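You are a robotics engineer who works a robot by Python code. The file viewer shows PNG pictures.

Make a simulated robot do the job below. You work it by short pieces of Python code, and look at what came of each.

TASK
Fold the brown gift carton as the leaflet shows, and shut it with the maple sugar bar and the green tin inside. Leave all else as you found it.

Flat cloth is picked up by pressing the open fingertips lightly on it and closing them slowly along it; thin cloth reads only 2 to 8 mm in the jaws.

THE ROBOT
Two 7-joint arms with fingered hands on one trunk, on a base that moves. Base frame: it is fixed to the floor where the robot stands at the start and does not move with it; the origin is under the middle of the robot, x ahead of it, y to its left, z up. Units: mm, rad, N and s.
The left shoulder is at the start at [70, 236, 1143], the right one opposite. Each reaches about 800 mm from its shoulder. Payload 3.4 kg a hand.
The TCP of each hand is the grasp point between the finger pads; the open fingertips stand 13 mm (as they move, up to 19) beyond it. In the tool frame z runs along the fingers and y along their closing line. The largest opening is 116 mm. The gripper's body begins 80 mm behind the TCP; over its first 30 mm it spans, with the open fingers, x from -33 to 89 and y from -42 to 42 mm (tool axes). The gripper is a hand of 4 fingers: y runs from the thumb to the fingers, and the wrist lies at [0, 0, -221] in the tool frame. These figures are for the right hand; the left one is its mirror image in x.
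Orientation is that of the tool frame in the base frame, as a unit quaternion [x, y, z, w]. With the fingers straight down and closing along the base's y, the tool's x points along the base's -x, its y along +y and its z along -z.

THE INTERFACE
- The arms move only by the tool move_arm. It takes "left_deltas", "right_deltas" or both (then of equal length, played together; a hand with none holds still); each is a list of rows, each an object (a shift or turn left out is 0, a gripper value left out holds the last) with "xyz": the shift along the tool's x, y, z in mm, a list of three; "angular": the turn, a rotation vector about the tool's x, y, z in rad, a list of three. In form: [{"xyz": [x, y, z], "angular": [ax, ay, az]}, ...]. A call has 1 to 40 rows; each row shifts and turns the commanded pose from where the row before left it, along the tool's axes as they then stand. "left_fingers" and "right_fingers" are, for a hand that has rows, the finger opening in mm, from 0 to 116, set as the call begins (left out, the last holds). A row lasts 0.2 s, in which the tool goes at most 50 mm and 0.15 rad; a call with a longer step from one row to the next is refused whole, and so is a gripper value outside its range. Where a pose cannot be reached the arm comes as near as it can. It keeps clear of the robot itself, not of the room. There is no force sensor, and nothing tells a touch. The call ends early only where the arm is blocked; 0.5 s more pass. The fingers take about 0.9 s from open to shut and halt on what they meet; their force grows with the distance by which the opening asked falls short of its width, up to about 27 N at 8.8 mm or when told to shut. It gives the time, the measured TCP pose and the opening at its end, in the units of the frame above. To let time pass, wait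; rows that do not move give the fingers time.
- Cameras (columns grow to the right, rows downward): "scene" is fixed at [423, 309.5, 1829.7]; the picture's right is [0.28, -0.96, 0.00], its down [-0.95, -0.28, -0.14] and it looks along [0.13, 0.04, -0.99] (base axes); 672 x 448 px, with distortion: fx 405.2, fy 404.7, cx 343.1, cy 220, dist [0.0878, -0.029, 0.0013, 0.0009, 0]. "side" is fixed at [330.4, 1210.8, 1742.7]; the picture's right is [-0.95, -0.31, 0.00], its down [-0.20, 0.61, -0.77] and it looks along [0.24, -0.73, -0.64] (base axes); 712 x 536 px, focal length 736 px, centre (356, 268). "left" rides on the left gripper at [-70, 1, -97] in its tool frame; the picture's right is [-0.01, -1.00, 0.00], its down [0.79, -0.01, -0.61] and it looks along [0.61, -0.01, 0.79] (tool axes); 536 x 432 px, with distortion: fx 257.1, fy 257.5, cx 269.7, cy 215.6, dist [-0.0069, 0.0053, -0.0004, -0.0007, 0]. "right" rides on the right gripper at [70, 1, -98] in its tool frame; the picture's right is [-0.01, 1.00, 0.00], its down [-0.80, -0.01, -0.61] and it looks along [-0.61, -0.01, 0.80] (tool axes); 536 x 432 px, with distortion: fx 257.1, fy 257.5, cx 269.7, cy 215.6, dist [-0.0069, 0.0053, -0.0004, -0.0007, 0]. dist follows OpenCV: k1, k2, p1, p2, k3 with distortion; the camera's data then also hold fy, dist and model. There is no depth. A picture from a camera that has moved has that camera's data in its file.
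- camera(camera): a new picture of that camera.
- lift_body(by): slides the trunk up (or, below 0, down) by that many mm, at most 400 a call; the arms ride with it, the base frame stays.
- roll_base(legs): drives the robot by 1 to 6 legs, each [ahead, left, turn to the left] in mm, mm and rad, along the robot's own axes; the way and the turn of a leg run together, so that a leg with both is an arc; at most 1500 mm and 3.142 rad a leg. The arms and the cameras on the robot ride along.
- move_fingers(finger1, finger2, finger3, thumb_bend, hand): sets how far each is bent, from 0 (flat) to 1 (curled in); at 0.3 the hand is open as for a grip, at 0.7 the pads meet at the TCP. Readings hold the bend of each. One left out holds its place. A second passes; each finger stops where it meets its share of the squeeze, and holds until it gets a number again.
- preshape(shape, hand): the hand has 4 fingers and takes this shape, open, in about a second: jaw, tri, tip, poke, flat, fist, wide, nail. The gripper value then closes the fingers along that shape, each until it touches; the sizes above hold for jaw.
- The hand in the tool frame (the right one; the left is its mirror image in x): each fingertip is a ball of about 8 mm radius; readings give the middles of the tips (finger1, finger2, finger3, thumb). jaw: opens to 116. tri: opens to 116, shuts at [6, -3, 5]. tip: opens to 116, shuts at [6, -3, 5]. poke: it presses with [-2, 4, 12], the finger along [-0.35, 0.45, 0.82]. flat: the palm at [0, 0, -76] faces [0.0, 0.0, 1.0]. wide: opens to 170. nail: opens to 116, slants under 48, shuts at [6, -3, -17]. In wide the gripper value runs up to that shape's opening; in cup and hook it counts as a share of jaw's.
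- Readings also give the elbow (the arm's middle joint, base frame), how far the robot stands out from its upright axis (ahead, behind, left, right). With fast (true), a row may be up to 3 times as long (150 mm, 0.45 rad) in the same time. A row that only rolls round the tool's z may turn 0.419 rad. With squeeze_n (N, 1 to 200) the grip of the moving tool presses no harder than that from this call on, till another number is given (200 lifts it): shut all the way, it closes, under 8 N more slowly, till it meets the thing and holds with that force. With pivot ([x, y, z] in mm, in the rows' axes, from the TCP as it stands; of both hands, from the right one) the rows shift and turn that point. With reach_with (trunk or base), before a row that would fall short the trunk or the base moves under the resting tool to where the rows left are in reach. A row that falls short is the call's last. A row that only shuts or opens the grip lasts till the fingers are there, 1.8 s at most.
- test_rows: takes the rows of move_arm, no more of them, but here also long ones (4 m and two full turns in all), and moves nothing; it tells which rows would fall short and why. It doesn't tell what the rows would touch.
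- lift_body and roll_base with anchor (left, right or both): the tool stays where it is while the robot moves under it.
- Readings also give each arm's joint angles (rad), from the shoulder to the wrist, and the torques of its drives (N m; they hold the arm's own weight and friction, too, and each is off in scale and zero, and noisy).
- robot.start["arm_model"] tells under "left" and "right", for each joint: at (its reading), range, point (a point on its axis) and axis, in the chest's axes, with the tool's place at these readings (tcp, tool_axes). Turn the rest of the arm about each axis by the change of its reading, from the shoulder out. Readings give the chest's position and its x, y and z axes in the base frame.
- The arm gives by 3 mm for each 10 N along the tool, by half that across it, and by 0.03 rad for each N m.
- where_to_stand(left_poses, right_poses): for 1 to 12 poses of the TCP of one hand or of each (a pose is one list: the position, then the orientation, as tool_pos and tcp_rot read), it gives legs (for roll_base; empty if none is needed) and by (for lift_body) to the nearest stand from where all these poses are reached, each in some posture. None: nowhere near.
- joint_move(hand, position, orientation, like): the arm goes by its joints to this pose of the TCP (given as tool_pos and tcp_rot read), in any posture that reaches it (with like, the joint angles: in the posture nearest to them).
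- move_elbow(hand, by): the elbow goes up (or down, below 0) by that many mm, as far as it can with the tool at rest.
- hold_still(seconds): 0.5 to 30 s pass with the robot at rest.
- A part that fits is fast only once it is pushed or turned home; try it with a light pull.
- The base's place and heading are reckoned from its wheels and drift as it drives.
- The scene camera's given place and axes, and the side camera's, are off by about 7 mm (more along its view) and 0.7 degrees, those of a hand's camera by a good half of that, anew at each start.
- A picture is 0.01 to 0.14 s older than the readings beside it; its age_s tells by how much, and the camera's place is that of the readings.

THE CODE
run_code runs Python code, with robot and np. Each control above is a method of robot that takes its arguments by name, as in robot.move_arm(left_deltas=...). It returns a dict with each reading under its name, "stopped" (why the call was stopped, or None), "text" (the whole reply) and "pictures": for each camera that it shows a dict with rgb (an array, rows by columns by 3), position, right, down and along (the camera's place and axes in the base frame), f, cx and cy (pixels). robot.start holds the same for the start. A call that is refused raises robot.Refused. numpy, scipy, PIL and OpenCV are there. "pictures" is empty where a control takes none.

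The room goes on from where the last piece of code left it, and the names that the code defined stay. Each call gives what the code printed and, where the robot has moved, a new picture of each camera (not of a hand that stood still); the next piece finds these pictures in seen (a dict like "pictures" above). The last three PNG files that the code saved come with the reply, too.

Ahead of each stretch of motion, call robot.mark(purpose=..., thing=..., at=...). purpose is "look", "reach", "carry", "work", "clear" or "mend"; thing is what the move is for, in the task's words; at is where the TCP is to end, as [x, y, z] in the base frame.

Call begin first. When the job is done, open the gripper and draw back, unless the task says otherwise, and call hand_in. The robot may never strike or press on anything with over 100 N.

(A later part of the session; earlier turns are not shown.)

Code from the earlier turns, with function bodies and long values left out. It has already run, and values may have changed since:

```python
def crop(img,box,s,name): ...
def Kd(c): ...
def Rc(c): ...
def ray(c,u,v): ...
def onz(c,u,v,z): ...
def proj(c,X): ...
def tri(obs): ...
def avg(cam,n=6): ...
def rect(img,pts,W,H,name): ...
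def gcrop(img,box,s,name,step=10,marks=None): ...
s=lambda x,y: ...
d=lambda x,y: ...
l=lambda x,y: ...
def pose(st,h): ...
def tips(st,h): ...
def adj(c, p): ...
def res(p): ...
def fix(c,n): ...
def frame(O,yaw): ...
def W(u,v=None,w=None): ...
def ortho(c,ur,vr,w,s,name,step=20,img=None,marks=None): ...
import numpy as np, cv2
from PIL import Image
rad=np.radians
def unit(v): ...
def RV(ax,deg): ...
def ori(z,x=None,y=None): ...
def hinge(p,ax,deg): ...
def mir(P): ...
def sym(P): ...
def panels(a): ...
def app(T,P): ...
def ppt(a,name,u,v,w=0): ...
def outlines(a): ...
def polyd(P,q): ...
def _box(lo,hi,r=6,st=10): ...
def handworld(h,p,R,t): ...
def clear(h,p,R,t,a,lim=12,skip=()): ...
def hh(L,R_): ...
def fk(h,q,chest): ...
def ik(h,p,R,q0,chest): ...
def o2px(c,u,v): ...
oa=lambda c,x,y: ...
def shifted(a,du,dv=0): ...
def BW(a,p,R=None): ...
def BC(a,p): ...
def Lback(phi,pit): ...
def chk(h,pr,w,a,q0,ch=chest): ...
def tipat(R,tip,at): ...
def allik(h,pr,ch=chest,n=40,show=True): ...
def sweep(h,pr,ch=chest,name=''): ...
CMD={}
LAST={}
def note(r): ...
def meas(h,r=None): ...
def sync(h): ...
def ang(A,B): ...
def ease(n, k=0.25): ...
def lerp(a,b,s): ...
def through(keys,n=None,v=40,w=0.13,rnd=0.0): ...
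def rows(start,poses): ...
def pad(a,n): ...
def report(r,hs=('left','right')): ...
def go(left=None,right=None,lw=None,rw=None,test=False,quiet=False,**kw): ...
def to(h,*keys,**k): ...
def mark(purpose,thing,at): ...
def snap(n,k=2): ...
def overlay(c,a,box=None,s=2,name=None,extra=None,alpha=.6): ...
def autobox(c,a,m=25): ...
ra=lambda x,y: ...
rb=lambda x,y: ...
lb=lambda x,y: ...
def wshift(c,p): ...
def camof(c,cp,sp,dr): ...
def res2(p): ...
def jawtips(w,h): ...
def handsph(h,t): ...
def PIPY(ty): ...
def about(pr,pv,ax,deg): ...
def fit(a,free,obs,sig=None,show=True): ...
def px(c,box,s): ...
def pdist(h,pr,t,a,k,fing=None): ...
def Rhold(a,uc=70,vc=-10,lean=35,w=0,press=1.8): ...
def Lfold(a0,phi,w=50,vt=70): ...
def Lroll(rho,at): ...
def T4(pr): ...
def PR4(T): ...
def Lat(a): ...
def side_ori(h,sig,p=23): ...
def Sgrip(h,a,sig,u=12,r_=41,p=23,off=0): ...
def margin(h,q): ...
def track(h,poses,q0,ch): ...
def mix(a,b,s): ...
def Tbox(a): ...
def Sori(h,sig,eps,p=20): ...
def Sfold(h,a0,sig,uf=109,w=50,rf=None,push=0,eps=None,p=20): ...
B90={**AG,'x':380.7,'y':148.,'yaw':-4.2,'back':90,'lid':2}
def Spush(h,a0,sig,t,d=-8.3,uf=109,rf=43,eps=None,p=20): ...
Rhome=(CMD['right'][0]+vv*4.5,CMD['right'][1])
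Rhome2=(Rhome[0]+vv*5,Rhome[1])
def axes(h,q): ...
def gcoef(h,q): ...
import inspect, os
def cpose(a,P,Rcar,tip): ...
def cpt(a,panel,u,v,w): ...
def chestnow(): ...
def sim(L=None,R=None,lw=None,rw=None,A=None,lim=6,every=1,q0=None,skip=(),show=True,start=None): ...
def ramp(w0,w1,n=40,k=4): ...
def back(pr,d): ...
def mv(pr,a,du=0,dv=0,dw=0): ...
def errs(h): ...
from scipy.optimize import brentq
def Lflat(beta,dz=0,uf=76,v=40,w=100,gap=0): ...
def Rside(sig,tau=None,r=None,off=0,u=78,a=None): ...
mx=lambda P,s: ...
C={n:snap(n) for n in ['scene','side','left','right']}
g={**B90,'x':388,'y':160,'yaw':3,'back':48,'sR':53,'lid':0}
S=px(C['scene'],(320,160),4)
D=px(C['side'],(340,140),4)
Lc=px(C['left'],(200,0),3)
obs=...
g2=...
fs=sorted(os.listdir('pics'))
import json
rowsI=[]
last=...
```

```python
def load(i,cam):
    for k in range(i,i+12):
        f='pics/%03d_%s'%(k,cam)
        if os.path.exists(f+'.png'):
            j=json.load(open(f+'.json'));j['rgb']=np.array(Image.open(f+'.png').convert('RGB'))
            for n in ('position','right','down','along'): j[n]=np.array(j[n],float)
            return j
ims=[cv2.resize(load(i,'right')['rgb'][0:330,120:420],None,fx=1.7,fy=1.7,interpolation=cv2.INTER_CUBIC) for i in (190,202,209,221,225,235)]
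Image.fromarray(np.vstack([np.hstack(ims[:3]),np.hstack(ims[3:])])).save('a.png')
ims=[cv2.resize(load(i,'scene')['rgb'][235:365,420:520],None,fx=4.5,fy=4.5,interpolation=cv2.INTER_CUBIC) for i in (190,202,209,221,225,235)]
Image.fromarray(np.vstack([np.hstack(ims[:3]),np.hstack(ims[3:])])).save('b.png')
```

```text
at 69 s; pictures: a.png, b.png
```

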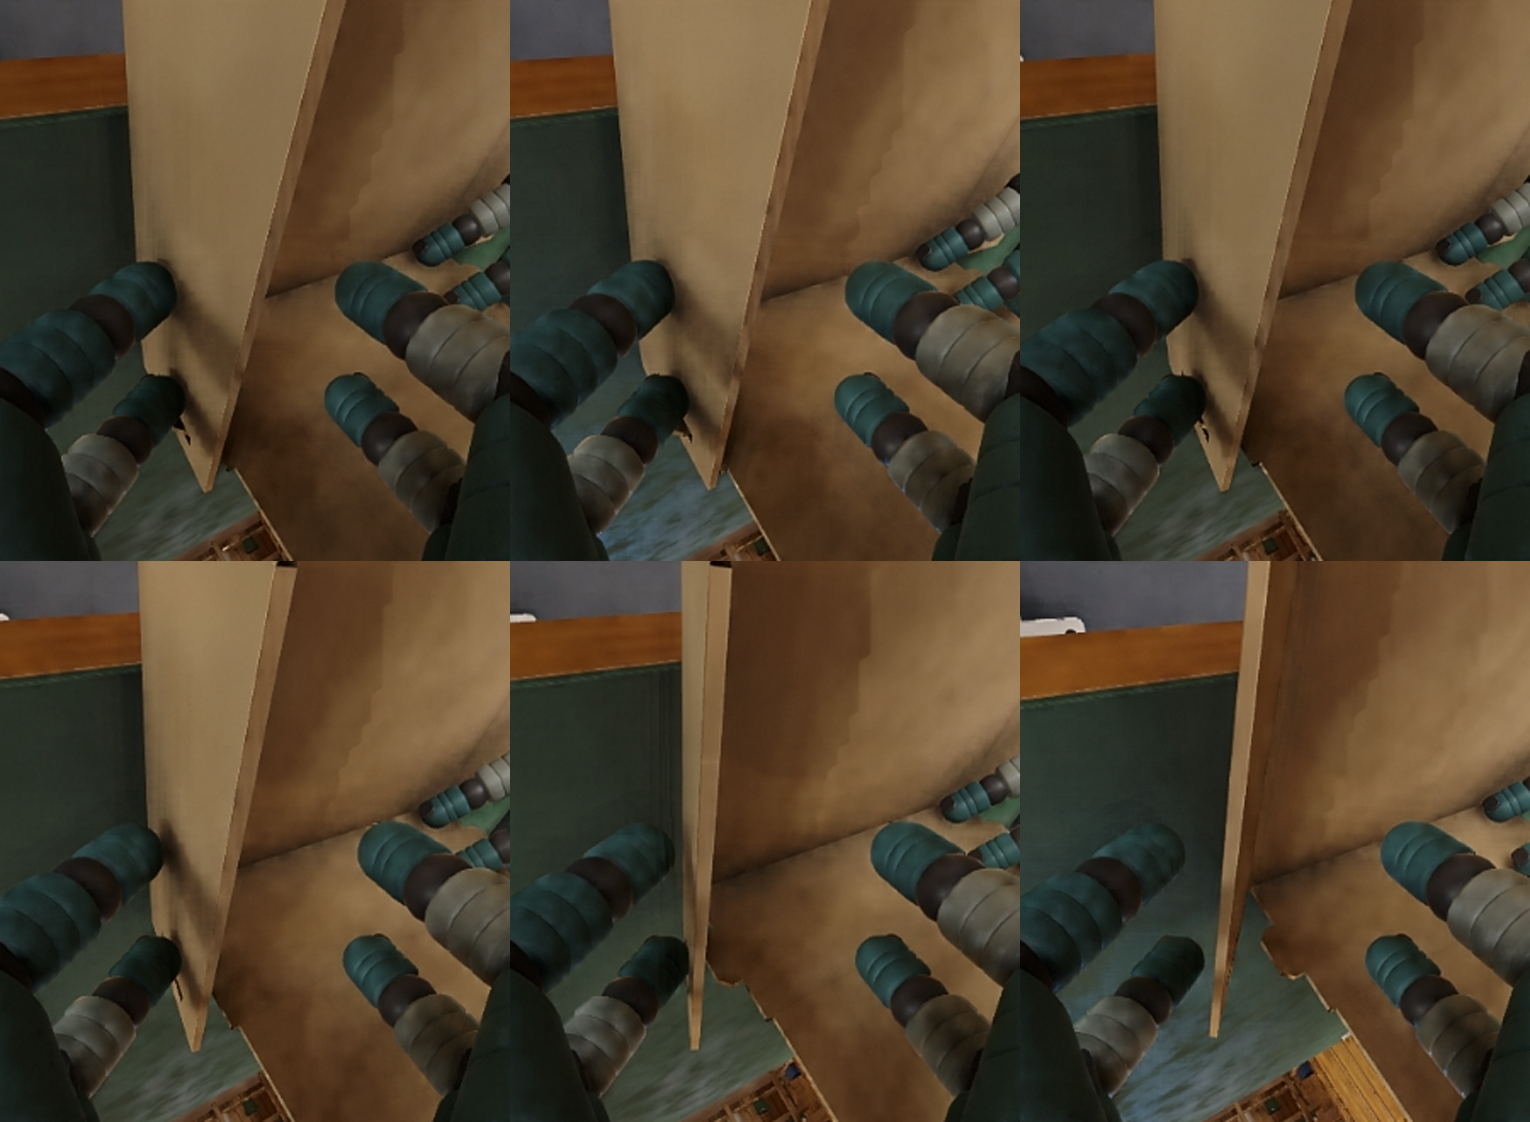

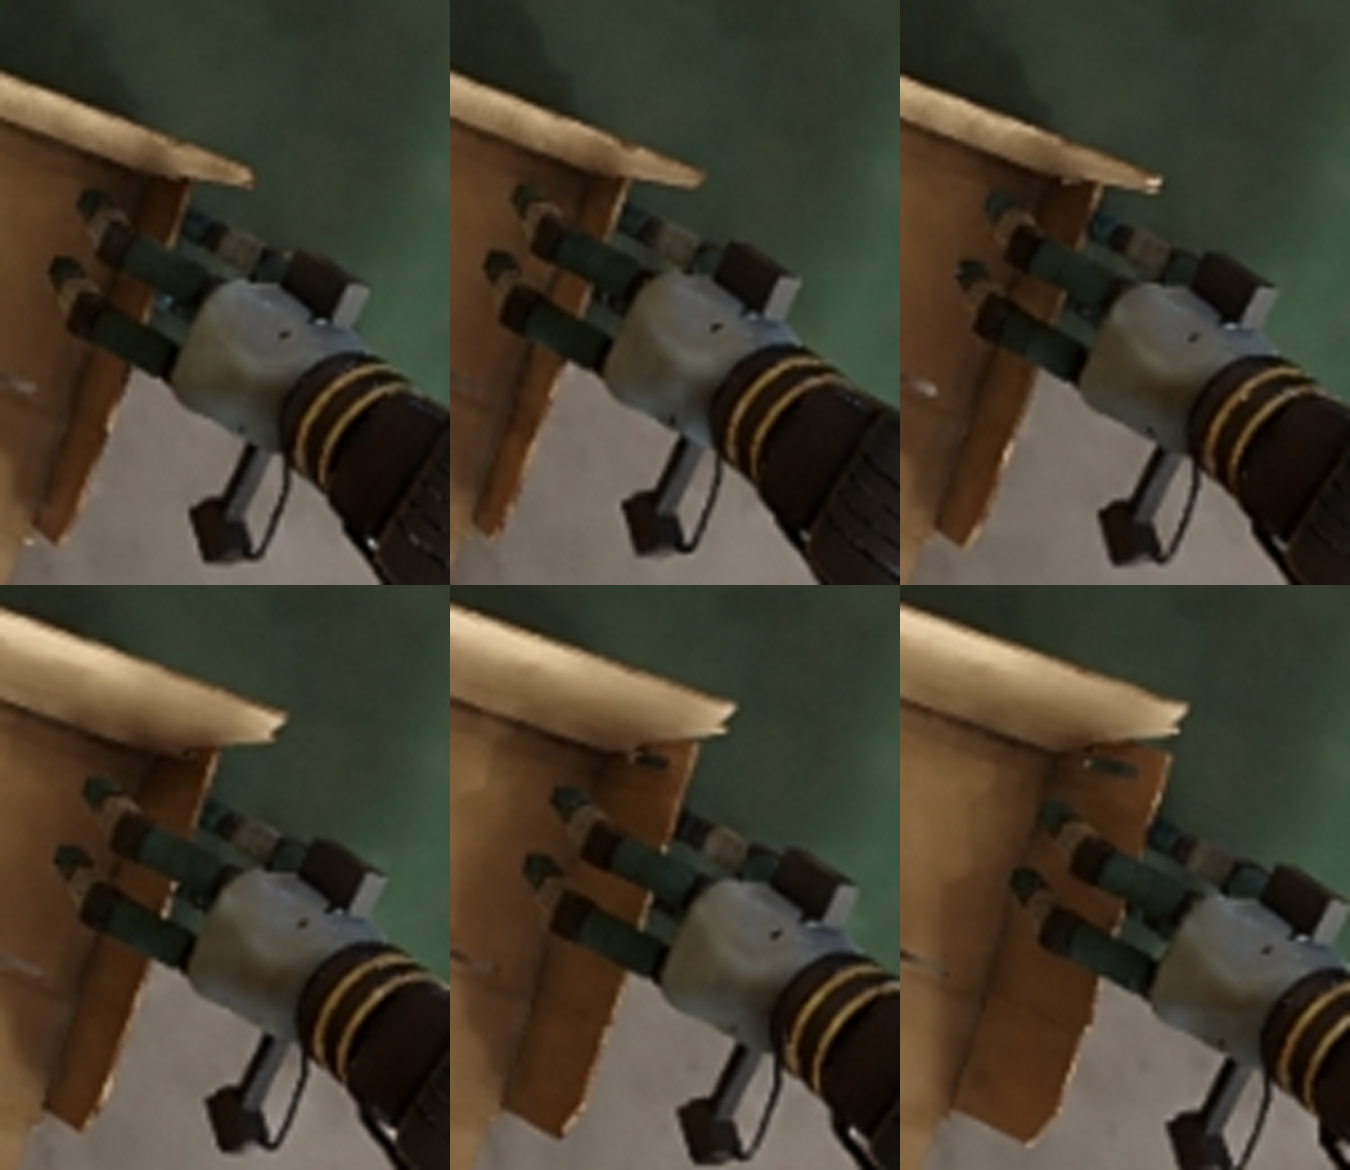

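```python
K={'x':381.6,'y':159.3,'z':863.0,'yaw':3.6}
def Lflat(beta,dz=0,uf=76,v=40,w=100,gap=0):
    a={**K,'back':beta};F=np.array([uf,v,8.]);D=w+16
    r=brentq(lambda r:np.linalg.norm(cpt(a,'back',131+r,v,8+gap)-F)-D,20,200)
    d=unit(cpt(a,'back',131+r,v,8+gap)-F);th=np.arctan2(d[2],d[0])
    return cpose(a,F+[0,0,dz],ori([np.sin(th),0,-np.cos(th)],y=d),[0,-D/2,5])
def Rside(sig,tau=None,r=None,off=0,u=78):
    a={**K,'sR':sig}
    if tau is None: tau=np.interp(sig,[50,90,135,180],[39,31,19,2])
    if r is None: r=np.interp(sig,[50,180],[57,51])
    t=rad(tau);return cpose(a,cpt(a,'sR',u,-86-r,-11-off),ori([0,np.sin(t),-np.cos(t)],x=[0,-1,0]),[-19,0,5])
def KW(P,a=None): return app(Tbox(a or K),P)
def fitn(starts,keysets,n0=2,lim=.97,**k):
    n=n0
    while True:
        Ps=[through([s]+list(ks),n=n,**k) for s,ks in zip(starts,keysets)]
        if max(mx(P,s) for P,s in zip(Ps,starts))<lim: return Ps
        n+=1
ak={**K,'back':53,'sR':51}
print(BC(K,CMD['left'][0]),BC(K,CMD['right'][0]))
Lpl=Lflat(53,gap=2);Lc0=CMD['left']
Lk=[back(Lc0,32),(KW([105,135,100]),lerp(Lc0,Lpl,.3)[1]),(back(Lpl,45)[0]+Tbox(K)[:3,1]*25,lerp(Lc0,Lpl,.9)[1]),back(Lpl,14)]
Rpre=Rside(50,off=7,r=59)
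Rk=[(KW([78,-185,75]),lerp(CMD['right'],Rpre,.6)[1]),mv(Rpre,K,0,-10,5),Rpre]
L3,R3=fitn([Lc0,CMD['right']],[Lk,Rk],rnd=.7,lim=.9)
L3=[Lc0]+L3;R3=R3+[R3[-1]]
sim(L3,R3,ramp(28,100,k=3),50,ak,lim=9)
t=go(L3,R3,test=True)
```

```text
[164.2  90.4  53. ] [  52.6 -150.8   79.2]
 0 L q[0.8 0.7 -0.8 1.3 2.2 -1.4 0.4] ['lid:f1d 3.9(out)'] R q[1.9 1.4 -2.0 2.4 -1.6 0.8 2.5] []
 1 L q[0.9 0.7 -0.8 1.3 2.2 -1.5 0.4] [] R q[1.9 1.4 -2.0 2.4 -1.6 0.8 2.4] []
 2 L q[0.9 0.8 -0.8 1.3 2.2 -1.5 0.4] [] R q[1.9 1.4 -2.0 2.3 -1.5 0.7 2.2] []
 3 L q[0.8 0.9 -0.8 1.5 2.1 -1.4 0.5] [] R q[1.9 1.4 -2.0 2.3 -1.4 0.8 1.9] []
 4 L q[0.8 1.0 -0.8 1.7 2.0 -1.3 0.6] [] R q[1.9 1.4 -2.0 2.2 -1.3 0.8 1.7] []
 5 L q[0.8 1.1 -0.8 1.9 2.0 -1.2 0.7] [] R q[1.8 1.4 -2.0 2.2 -1.2 0.8 1.5] []
 6 L q[0.9 1.1 -0.8 2.0 1.8 -1.2 0.8] [] R q[1.8 1.3 -2.0 2.1 -1.1 0.8 1.3] []
 7 L q[0.9 1.1 -0.9 2.1 1.6 -1.2 1.0] [] R q[1.8 1.3 -2.0 2.1 -1.1 0.9 1.1] []
 8 L q[1.0 1.0 -0.9 2.2 1.5 -1.3 1.1] [] R q[1.8 1.3 -1.9 2.0 -1.0 0.9 0.9] []
 9 L q[1.0 1.0 -1.0 2.3 1.3 -1.4 1.2] [] R q[1.7 1.2 -1.9 2.0 -1.0 0.9 0.8] []
10 L q[1.1 0.9 -1.0 2.3 1.1 -1.5 1.3] [] R q[1.7 1.2 -1.9 2.0 -1.0 0.9 0.6] []
11 L q[1.1 0.8 -1.1 2.3 1.0 -1.6 1.4] [] R q[1.7 1.2 -1.9 1.9 -1.0 0.9 0.5] []
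12 L q[1.2 0.7 -1.2 2.3 0.8 -1.7 1.5] [] R q[1.7 1.1 -1.9 1.9 -1.0 0.9 0.4] ['TABLE:f4t 8.5']
13 L q[1.2 0.6 -1.3 2.2 0.7 -1.8 1.5] [] R q[1.6 1.1 -1.9 1.9 -1.0 0.9 0.5] ['sR:f2d 8.9(out)', 'TABLE:f1t 3.3']
14 L q[1.2 0.5 -1.4 2.2 0.7 -1.8 1.5] [] R q[1.6 1.1 -1.9 1.9 -1.0 0.9 0.5] ['sR:f2d 8.9(out)', 'TABLE:f1t 3.3']
15 rows: every row is in reach
left fingertips at the last pose, as now bent (base frame): [[516.0, 189.0, 929.0], [511.0, 226.0, 927.0], [476.0, 224.0, 903.0], [478.0, 186.0, 904.0]]
right fingertips at the last pose, as now bent (base frame): [[436.0, -6.0, 874.0], [434.0, 24.0, 898.0], [500.0, 28.0, 897.0], [502.0, -2.0, 874.0]]
at 69 s; pictures: scene, side
```

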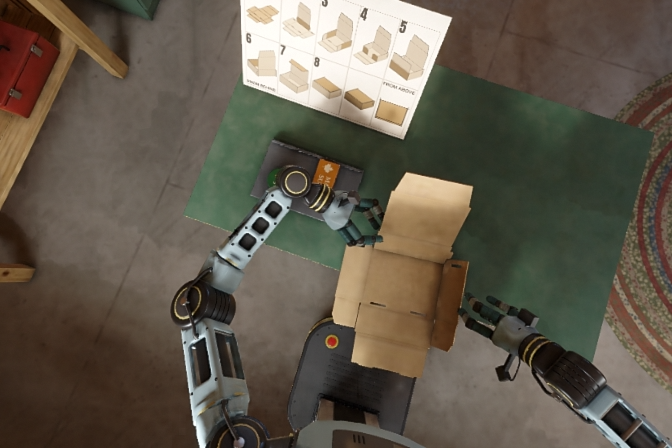

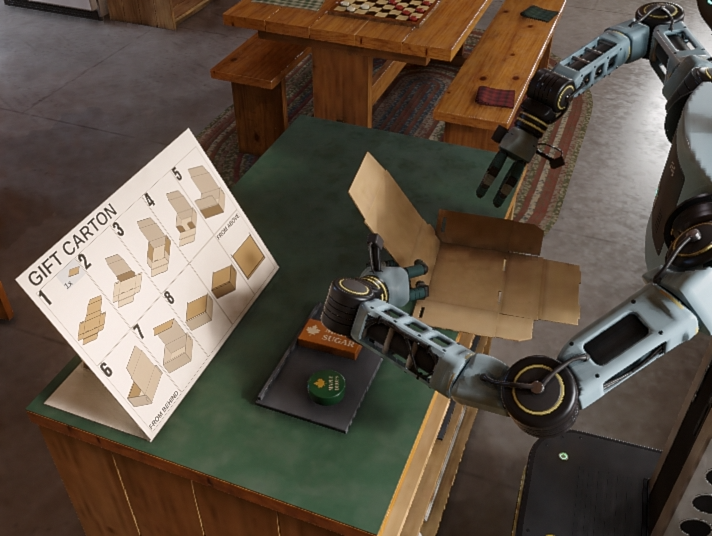

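```python
Rpre=mv(Rside(50,off=7,r=59),K,0,-8,5)
Rk=[(KW([78,-185,75]),lerp(CMD['right'],Rpre,.6)[1]),Rpre]
R3=through([CMD['right']]+Rk,n=len(L3),rnd=.7);print(mx(R3,CMD['right']))
mark('reach','carton back wall',L3[-1][0])
r=go(L3,R3,lw=100)
def views(a,names=('scene','side','left','right'),m=20):
    global C
    C={n:snap(n) for n in names};ims=[]
    for n in names[:2]:
        b=autobox(C[n],a,m);s=min(780/(b[2]-b[0]),780/(b[3]-b[1]));im=overlay(C[n],a,b,s);o=np.zeros((780,780,3),np.uint8);o[:im.shape[0],:im.shape[1]]=im[:780,:780];ims.append(o);C[n+'_px']=px(C[n],b[:2],s);print(n,b,round(s,3))
    Image.fromarray(np.hstack(ims)).save('a.png')
    if len(names)>2: Image.fromarray(np.hstack([overlay(C[n],a,None,1.5) for n in names[2:]])).save('b.png')
views(ak)
```

```text
0.8203580644924456
t 72.3 stopped None
left [491.  206.9 920.8] err (array([-1.58,  0.54,  1.81]), array([0.15, 0.06, 0.09])) w 99.5 q [1.19, 0.531, -1.368, 2.18, 0.702, -1.773, 1.538] tq [10.79, -0.65, 5.49, 2.65, -0.46, -0.02, 0.04] 
   tips [[-18.7, 58.9, 5.0], [19.0, 58.9, 4.6], [19.2, -57.8, 5.4], [-18.4, -57.6, 4.1]] bend [0.35, 0.36, 0.36, 0.36] elbow [345.7, 495.5, 1055.4]
right [466.2   0.3 895.4] err (array([-3.47, -1.36,  2.2 ]), array([0.27, 0.35, 0.05])) w 50.7 q [1.676, 1.15, -1.93, 1.936, -0.986, 0.923, 0.428] tq [9.79, -1.21, 7.97, 0.85, 0.23, -0.39, 0.01] 
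   tips [[18.9, 33.4, 3.8], [-18.7, 33.3, 4.0], [-19.3, -33.2, 5.4], [18.5, -32.9, 4.2]] bend [0.53, 0.53, 0.53, 0.52] elbow [248.5, -326.2, 1147.6]
scene (311, 151, 492, 398) 3.158
side (327, 130, 601, 361) 2.847
at 72 s; pictures: scene, right, left, side, a.png, b.png
```

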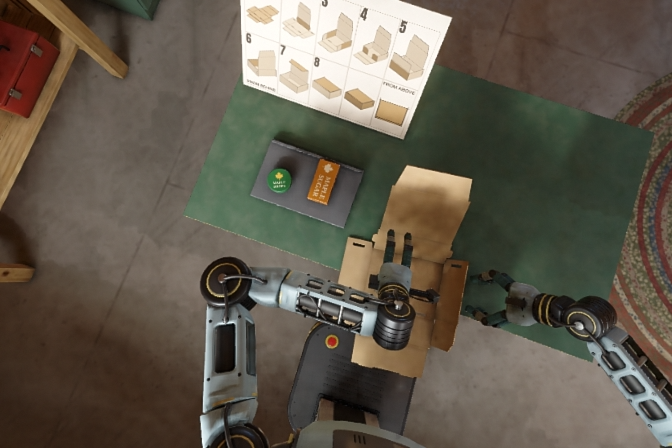

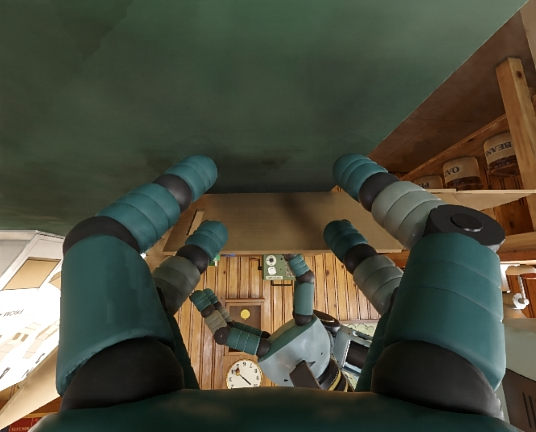

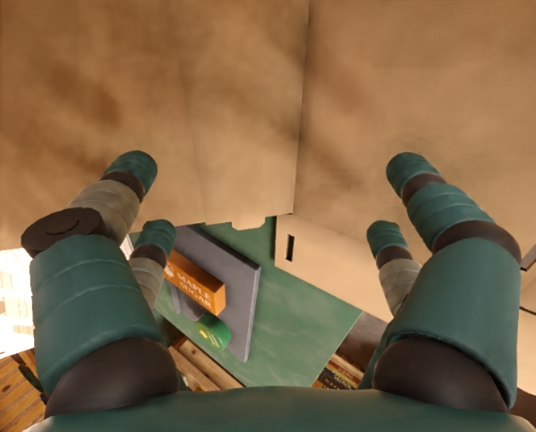

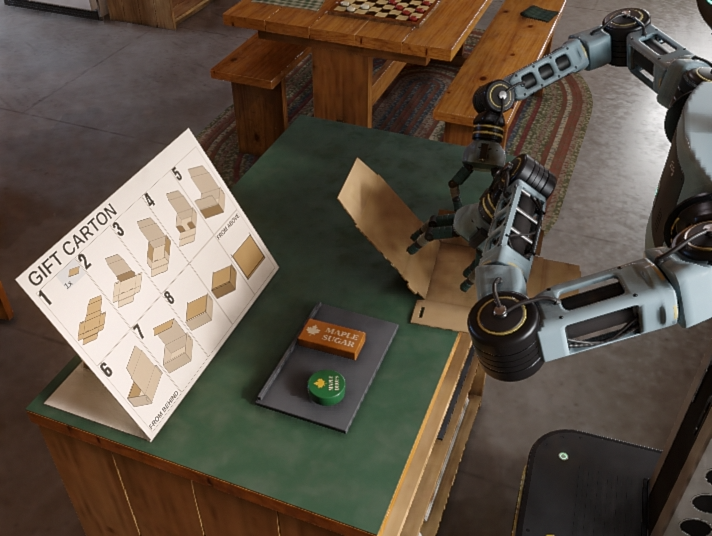

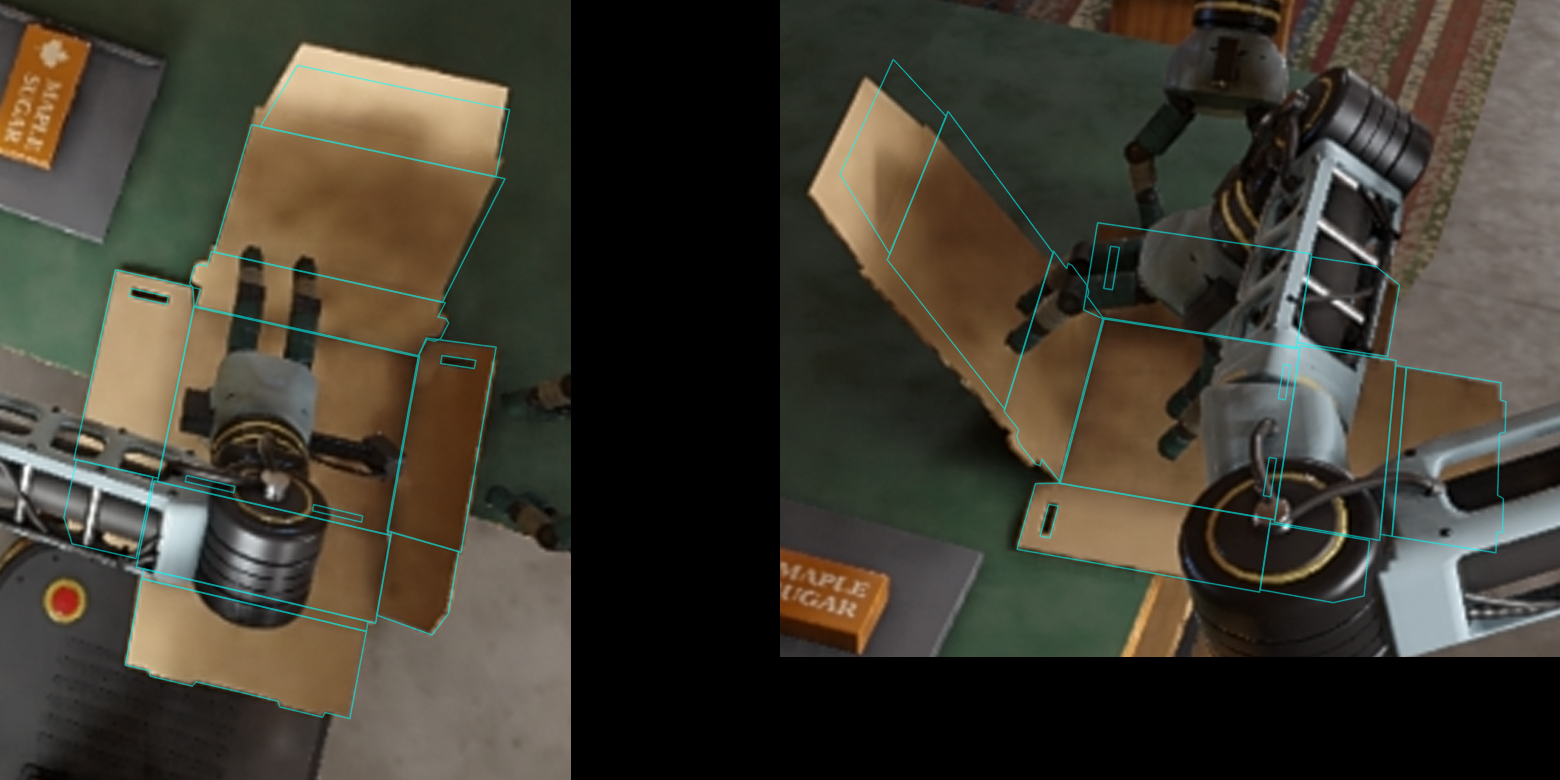

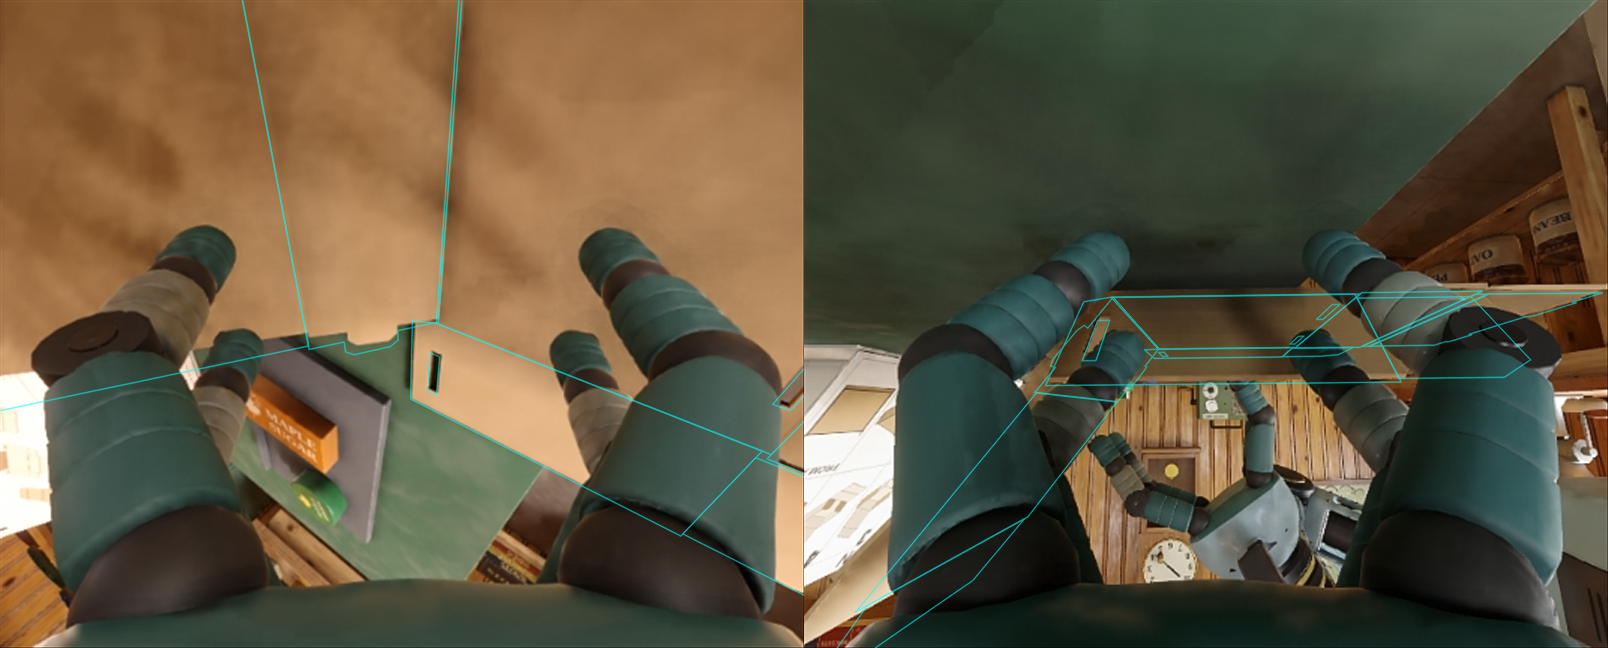

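```python
S=C['scene_px'];D=C['side_px']
obs=[S('tuckL',303,42),S('tuckR',508,87),S('lidL',255,107),S('lidR',503,160),D('tuckR',865-780,76),D('tuckL',808-780,193),D('lidL',860-780,270),D('lidR',934-780,127)]
g3=fit({**ak,'back':48},['back','lid'],obs,{'lid':1})
s1=avg('side',4)['rgb'].astype(float);c1=avg('scene',4)['rgb'].astype(float)
r=note(robot.hold_still(seconds=4));print(r['t'])
s2=avg('side',4)['rgb'].astype(float);c2=avg('scene',4)['rgb'].astype(float)
d1=np.clip(128+3*(s2-s1),0,255).astype(np.uint8)[130:360,320:600];d2=np.clip(128+3*(c2-c1),0,255).astype(np.uint8)[150:380,310:520]
Image.fromarray(cv2.resize(np.hstack([d1,d2]),None,fx=3,fy=3)).save('a.png')
```

```text
{'back': '47.2+-0.8', 'lid': '0.0+-1.0'} cam shifts [ 0.2 -0.5  0.1 -0.  -0.   0. ]
[('tuckL', [-1.0, 0.4]), ('tuckR', [-0.3, -0.2]), ('lidL', [-0.4, 0.0]), ('lidR', [0.0, 0.0]), ('tuckR', [-0.4, 0.4]), ('tuckL', [0.3, -0.3]), ('lidL', [1.0, 1.1]), ('lidR', [-3.0, -0.9])]
76.3
at 76 s; pictures: scene, side, a.png
```

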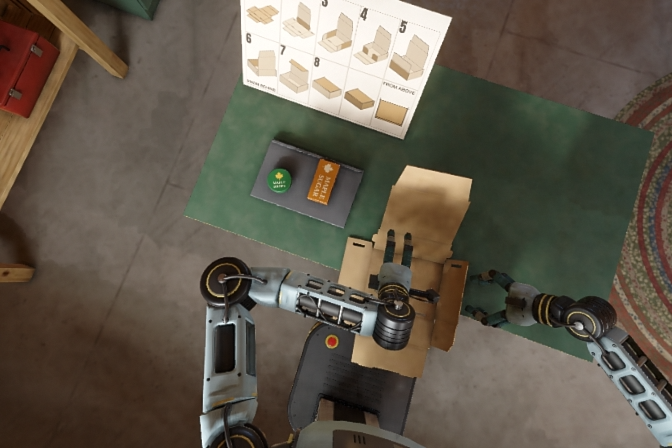

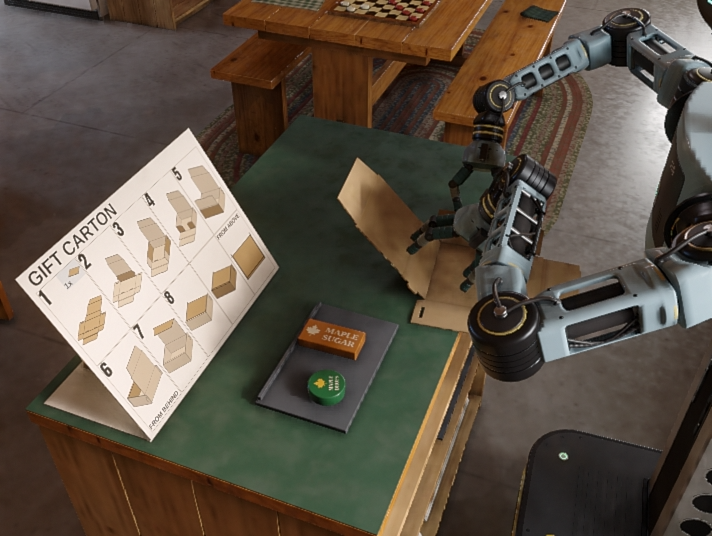

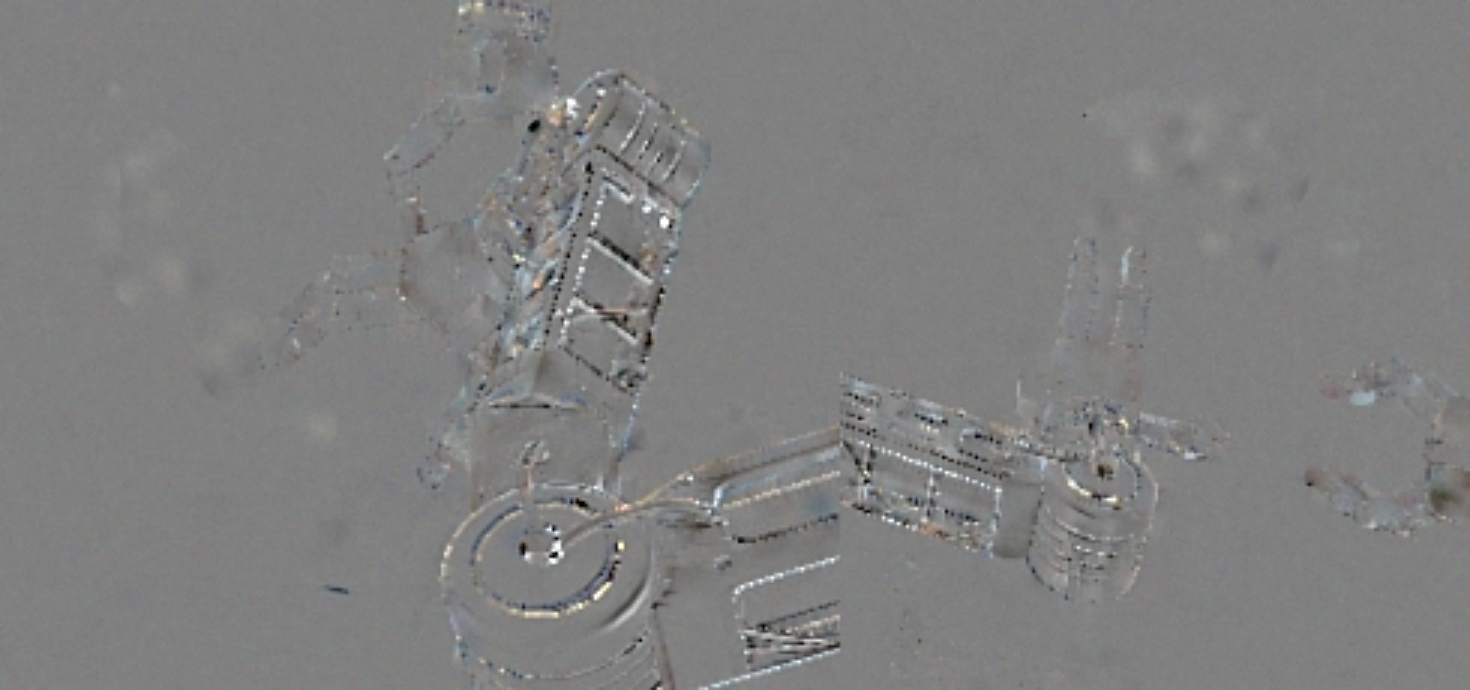

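```python
ak={**K,'back':47,'sR':51}
keys=[Lflat(47,dz=1,gap=2)]+[Lflat(b,dz=np.interp(b,[0,44],[-4.5,-1])) for b in (42,35,28,21,14,7,0)]
P=to('left',*keys,v=20,w=.07)
sim(P,None,100,None,ak,lim=3,every=3,skip=('back','lid'))
mark('work','carton back wall',P[-1][0])
r=go(P)
views({**ak,'back':0})
```

```text
0 L q[1.2 0.5 -1.4 2.2 0.7 -1.7 1.5] []
 3 L q[1.2 0.5 -1.3 2.0 0.9 -1.7 1.4] ['base:f3t -1.5(in)', 'TABLE:f3t 0.5']
 6 L q[1.2 0.5 -1.3 1.8 1.1 -1.7 1.3] ['base:f3t -2.9(in)', 'TABLE:f3t -0.9']
 9 L q[1.2 0.4 -1.2 1.6 1.2 -1.7 1.2] ['base:f3t -4.3(in)', 'TABLE:f3t -2.4']
10 L q[1.2 0.4 -1.2 1.6 1.2 -1.7 1.2] ['base:f3t -4.5(in)', 'TABLE:f1t -2.5']
t 79.2 stopped None
left [512.1 205.7 875.5] err (array([-0.72, -1.93,  4.  ]), array([-0.17,  0.16,  0.21])) w 100.0 q [1.155, 0.393, -1.208, 1.621, 1.192, -1.766, 1.185] tq [10.77, 0.11, 3.94, 2.66, 0.08, 0.0, 0.07] 
   tips [[-18.8, 57.6, 4.0], [19.0, 59.4, 4.8], [18.1, -58.7, 5.3], [-17.9, -57.7, 5.5]] bend [0.35, 0.35, 0.35, 0.36] elbow [356.2, 463.6, 1045.4]
right [466.4   0.4 894.9] err (array([-3.27, -1.26,  1.7 ]), array([0.35, 0.28, 0.02])) w 50.7 q [1.674, 1.148, -1.93, 1.932, -0.986, 0.922, 0.428] tq [9.8, -1.49, 8.02, 0.64, 0.3, -0.24, 0.01] 
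   tips [[18.9, 33.4, 3.8], [-18.7, 33.3, 4.0], [-19.3, -33.2, 5.4], [18.5, -32.9, 4.2]] bend [0.53, 0.53, 0.53, 0.52] elbow [247.5, -327.7, 1148.3]
scene (311, 133, 487, 398) 2.943
side (277, 188, 601, 361) 2.407
at 79 s; pictures: scene, left, side, a.png, b.png
```

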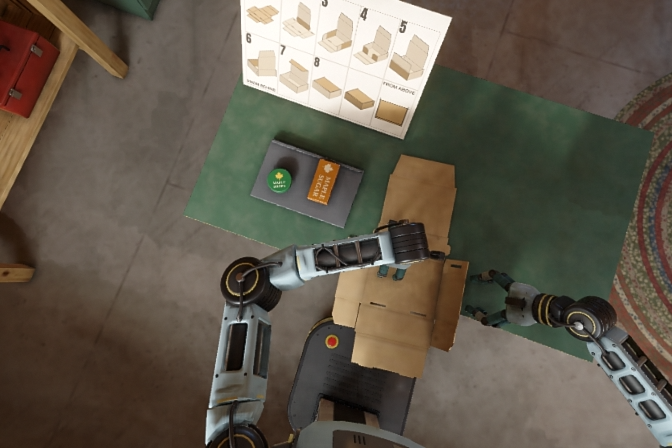

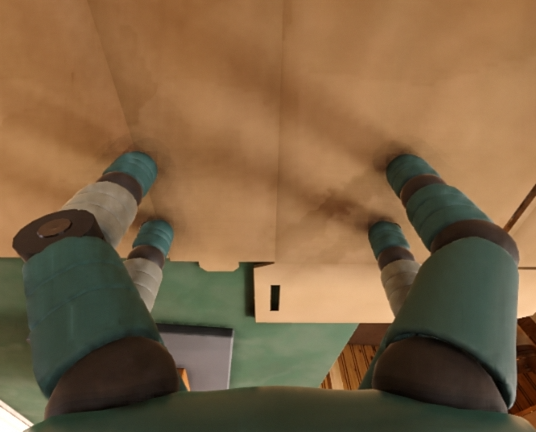

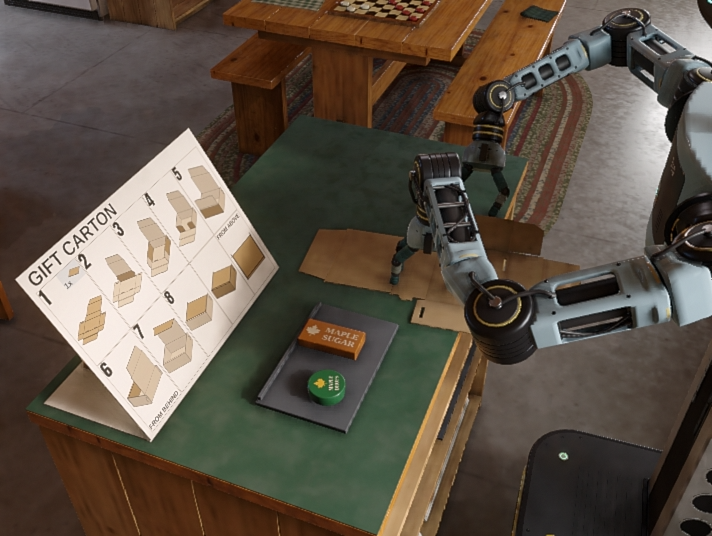

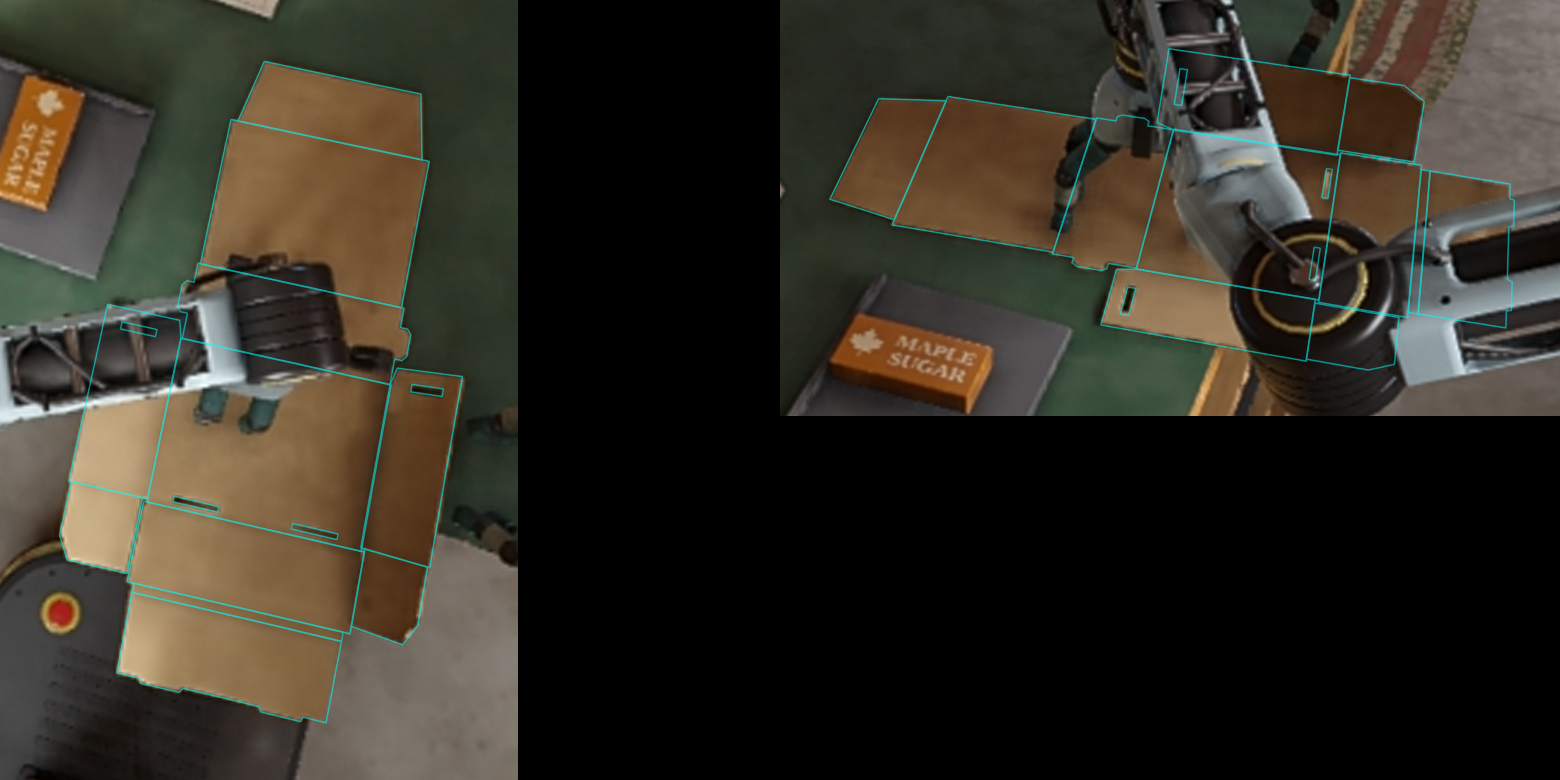

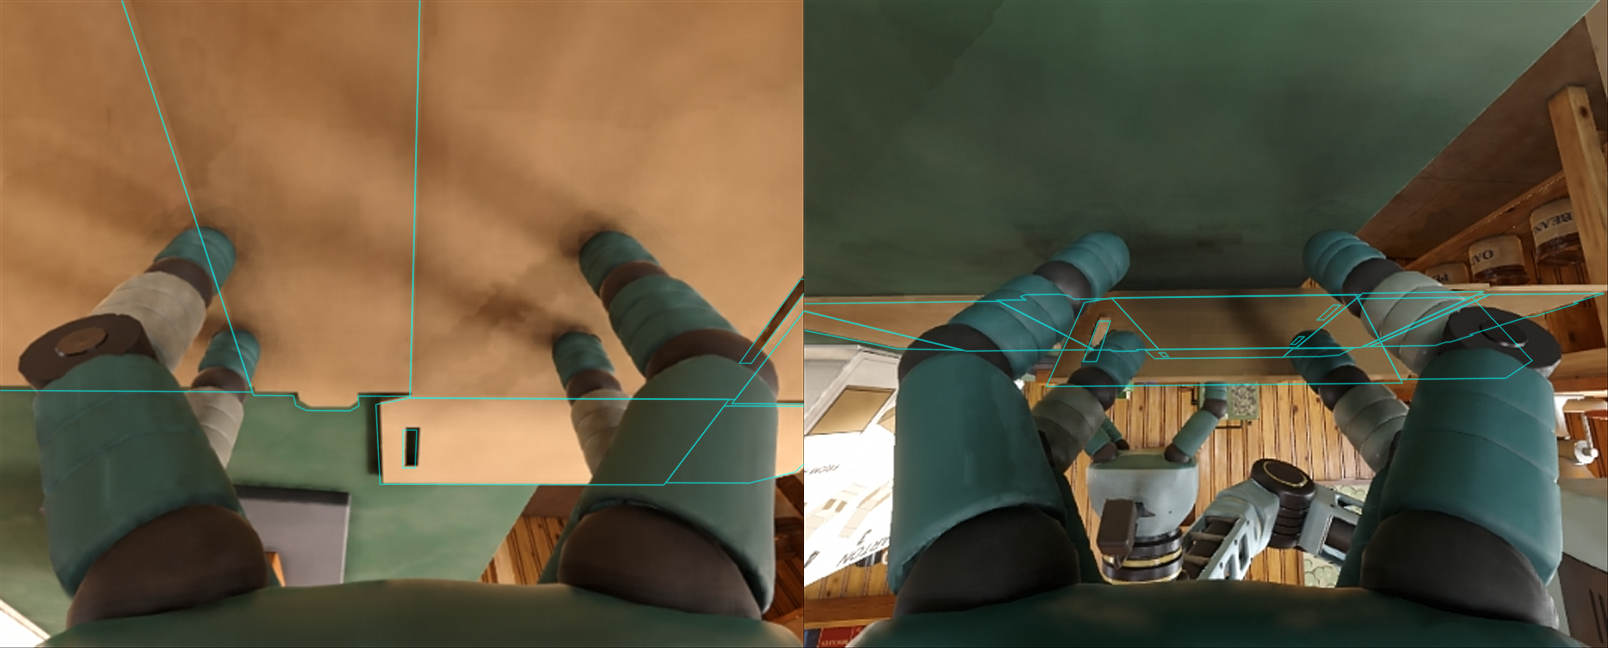

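```python
af={**K,'back':0,'sR':51}
sg=[60,70,80,90,100,110,120,130,140,150,160,170,180]
sim(None,[Rside(s) for s in sg],None,50,[{**af,'sR':s} for s in sg],lim=4)
P=to('right',Rside(52,off=1,r=59),*[Rside(s) for s in sg[:8]],v=22,w=.08)
t=robot.test_rows(right_deltas=rows(CMD['right'],P+[Rside(s) for s in sg[8:]]));print(t['text'][:200])
```

```text
0 R q[1.7 1.1 -1.9 2.0 -1.0 0.9 0.6] ['sR:f2t 1.0(out)']
 1 R q[1.7 1.0 -1.9 2.0 -1.1 0.9 0.6] ['sR:f2t 1.0(out)']
 2 R q[1.8 1.0 -2.0 2.0 -1.1 0.9 0.7] ['sR:f2t 1.0(out)']
 3 R q[1.8 1.0 -2.0 2.0 -1.1 0.9 0.8] ['sR:f2t 1.0(out)']
 4 R q[1.8 0.9 -2.0 2.0 -1.2 0.9 0.8] ['sR:f2t 1.0(out)']
 5 R q[1.8 0.8 -2.0 2.0 -1.2 0.9 0.9] ['sR:f2t 1.0(out)'] HH(34.1, 'cam', 'f3m')
 6 R q[1.9 0.8 -2.0 2.0 -1.2 1.0 1.0] ['sR:f2t 1.0(out)'] HH(24.9, 'cam', 'f3m')
 7 R q[1.9 0.7 -2.0 2.0 -1.3 1.0 1.0] ['sR:f2t 1.0(out)'] HH(16.3, 'cam', 'f3m')
 8 R q[1.9 0.6 -2.0 1.9 -1.3 1.0 1.1] ['sR:f2t 1.0(out)'] HH(7.0, 'cam', 'f3p')
 9 R q[1.9 0.6 -2.0 1.9 -1.3 1.0 1.1] ['sR:f2t 1.0(out)'] HH(-1.3, 'cam', 'f3p')
10 R q[1.9 0.5 -2.0 1.9 -1.3 1.1 1.2] ['sR:f2t 1.0(out)'] HH(-8.5, 'cam', 'f3p')
11 R q[1.9 0.4 -2.0 1.8 -1.3 1.1 1.2] ['sR:f2t 1.0(out)'] HH(-10.0, 'cam', 'f3p')
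12 R q[1.9 0.4 -2.1 1.8 -1.3 1.1 1.3] ['base:f1t -0.3(in)', 'sR:f1t -0.3(out)', 'TABLE:f1t 1.6'] HH(-5.3, 'cam', 'f3p')
every row is in reach
right fingertips at the last pose, as now bent (base frame): [[430.0, 88.0, 873.0], [428.0, 126.0, 874.0], [494.0, 130.0, 873.0], [496.0, 92.0, 873.0]]
at 79 s; pictures: scene, side
```

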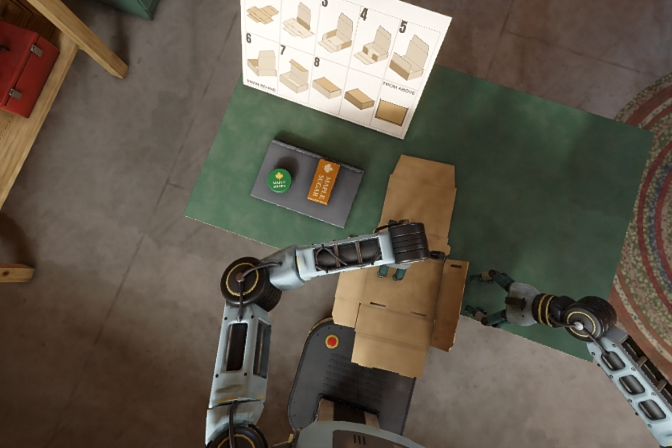

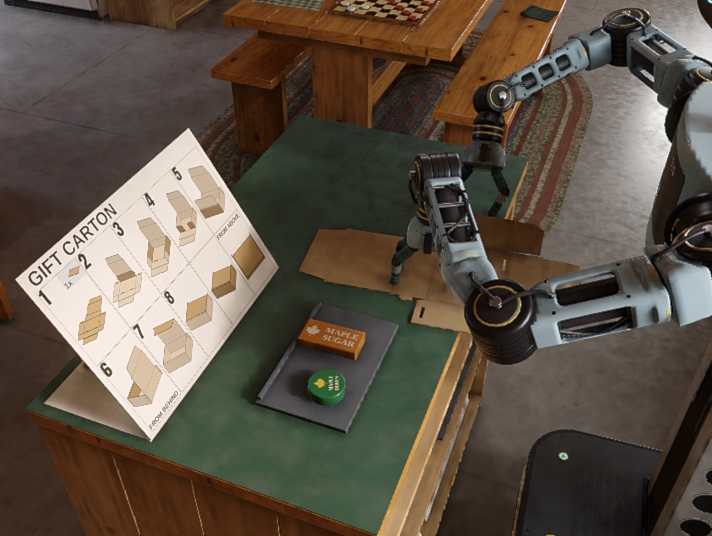

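```python
sim(None,[Rside(s,u=53) for s in sg],None,50,[{**af,'sR':s} for s in sg],lim=0,every=2)
P=to('right',Rside(52,off=3,r=59,u=62),*[Rside(s,u=53) for s in sg[:8]],v=22,w=.08)
sim(None,P[:4],None,50,af,lim=5)
```

```text
0 R q[1.7 1.1 -2.0 2.1 -1.1 0.9 0.6] []
 2 R q[1.8 1.1 -2.0 2.1 -1.2 0.9 0.8] []
 4 R q[1.8 1.0 -2.0 2.1 -1.2 0.9 0.9] []
 6 R q[1.9 0.8 -2.0 2.1 -1.3 1.0 1.0] [] HH(32.2, 'cam', 'f3p')
 8 R q[1.9 0.7 -2.0 2.0 -1.3 1.0 1.2] [] HH(14.0, 'cam', 'f3p')
10 R q[1.9 0.5 -2.0 2.0 -1.4 1.1 1.3] [] HH(7.9, 'cam', 'f3p')
12 R q[1.9 0.4 -2.0 1.9 -1.4 1.1 1.3] ['base:f1t -0.3(in)', 'sR:f1t -0.3(out)'] HH(14.2, 'wrist', 'wrist')
 0 R q[1.7 1.1 -1.9 2.0 -1.0 0.9 0.5] []
 1 R q[1.7 1.1 -2.0 2.0 -1.1 0.9 0.6] ['sR:f2d -3.3(out)']
 2 R q[1.8 1.1 -2.0 2.1 -1.1 0.9 0.7] ['sR:f2t 2.9(in)']
 3 R q[1.8 1.0 -2.0 2.1 -1.2 0.9 0.8] ['sR:f1d -2.2(out)']
at 79 s; pictures: none, as the robot has not moved
```

```python
P=to('right',Rside(52,off=3,r=59,u=62),*[Rside(s,u=53) for s in sg[:8]],v=15,w=.06)
mark('work','carton right side wall',P[-1][0])
r=go([mv(CMD['left'],K,0,0,-1.5)],P)
views({**af,'sR':130})
```

```text
t 81.7 stopped None
left [512.9 206.2 875.1] err (array([ 0.08, -1.43,  5.1 ]), array([0.15, 0.33, 0.05])) w 99.8 q [1.176, 0.401, -1.229, 1.618, 1.213, -1.758, 1.185] tq [10.01, -1.85, 3.75, 2.65, 0.43, 0.67, 0.08] 
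   tips [[-18.8, 57.5, 5.1], [19.4, 57.9, 4.8], [18.8, -57.3, 5.1], [-17.8, -56.6, 5.4]] bend [0.36, 0.35, 0.36, 0.36] elbow [357.9, 465.1, 1050.4]
right [438.4  79.4 909.7] err (array([-1.05, -4.44,  2.35]), array([ 0.37, -0.23, -0.43])) w 50.4 q [1.911, 0.784, -2.014, 2.08, -1.292, 0.956, 1.1] tq [9.85, -3.18, 7.43, 1.19, 0.27, -2.11, -0.07] 
   tips [[18.9, 33.4, 3.8], [-18.7, 33.3, 4.0], [-19.0, -30.9, 3.8], [18.5, -32.9, 4.2]] bend [0.53, 0.53, 0.55, 0.52] elbow [317.5, -261.4, 1205.1]
scene (311, 133, 476, 398) 2.943
side (277, 207, 601, 361) 2.407
at 82 s; pictures: scene, right, side, a.png, b.png
```

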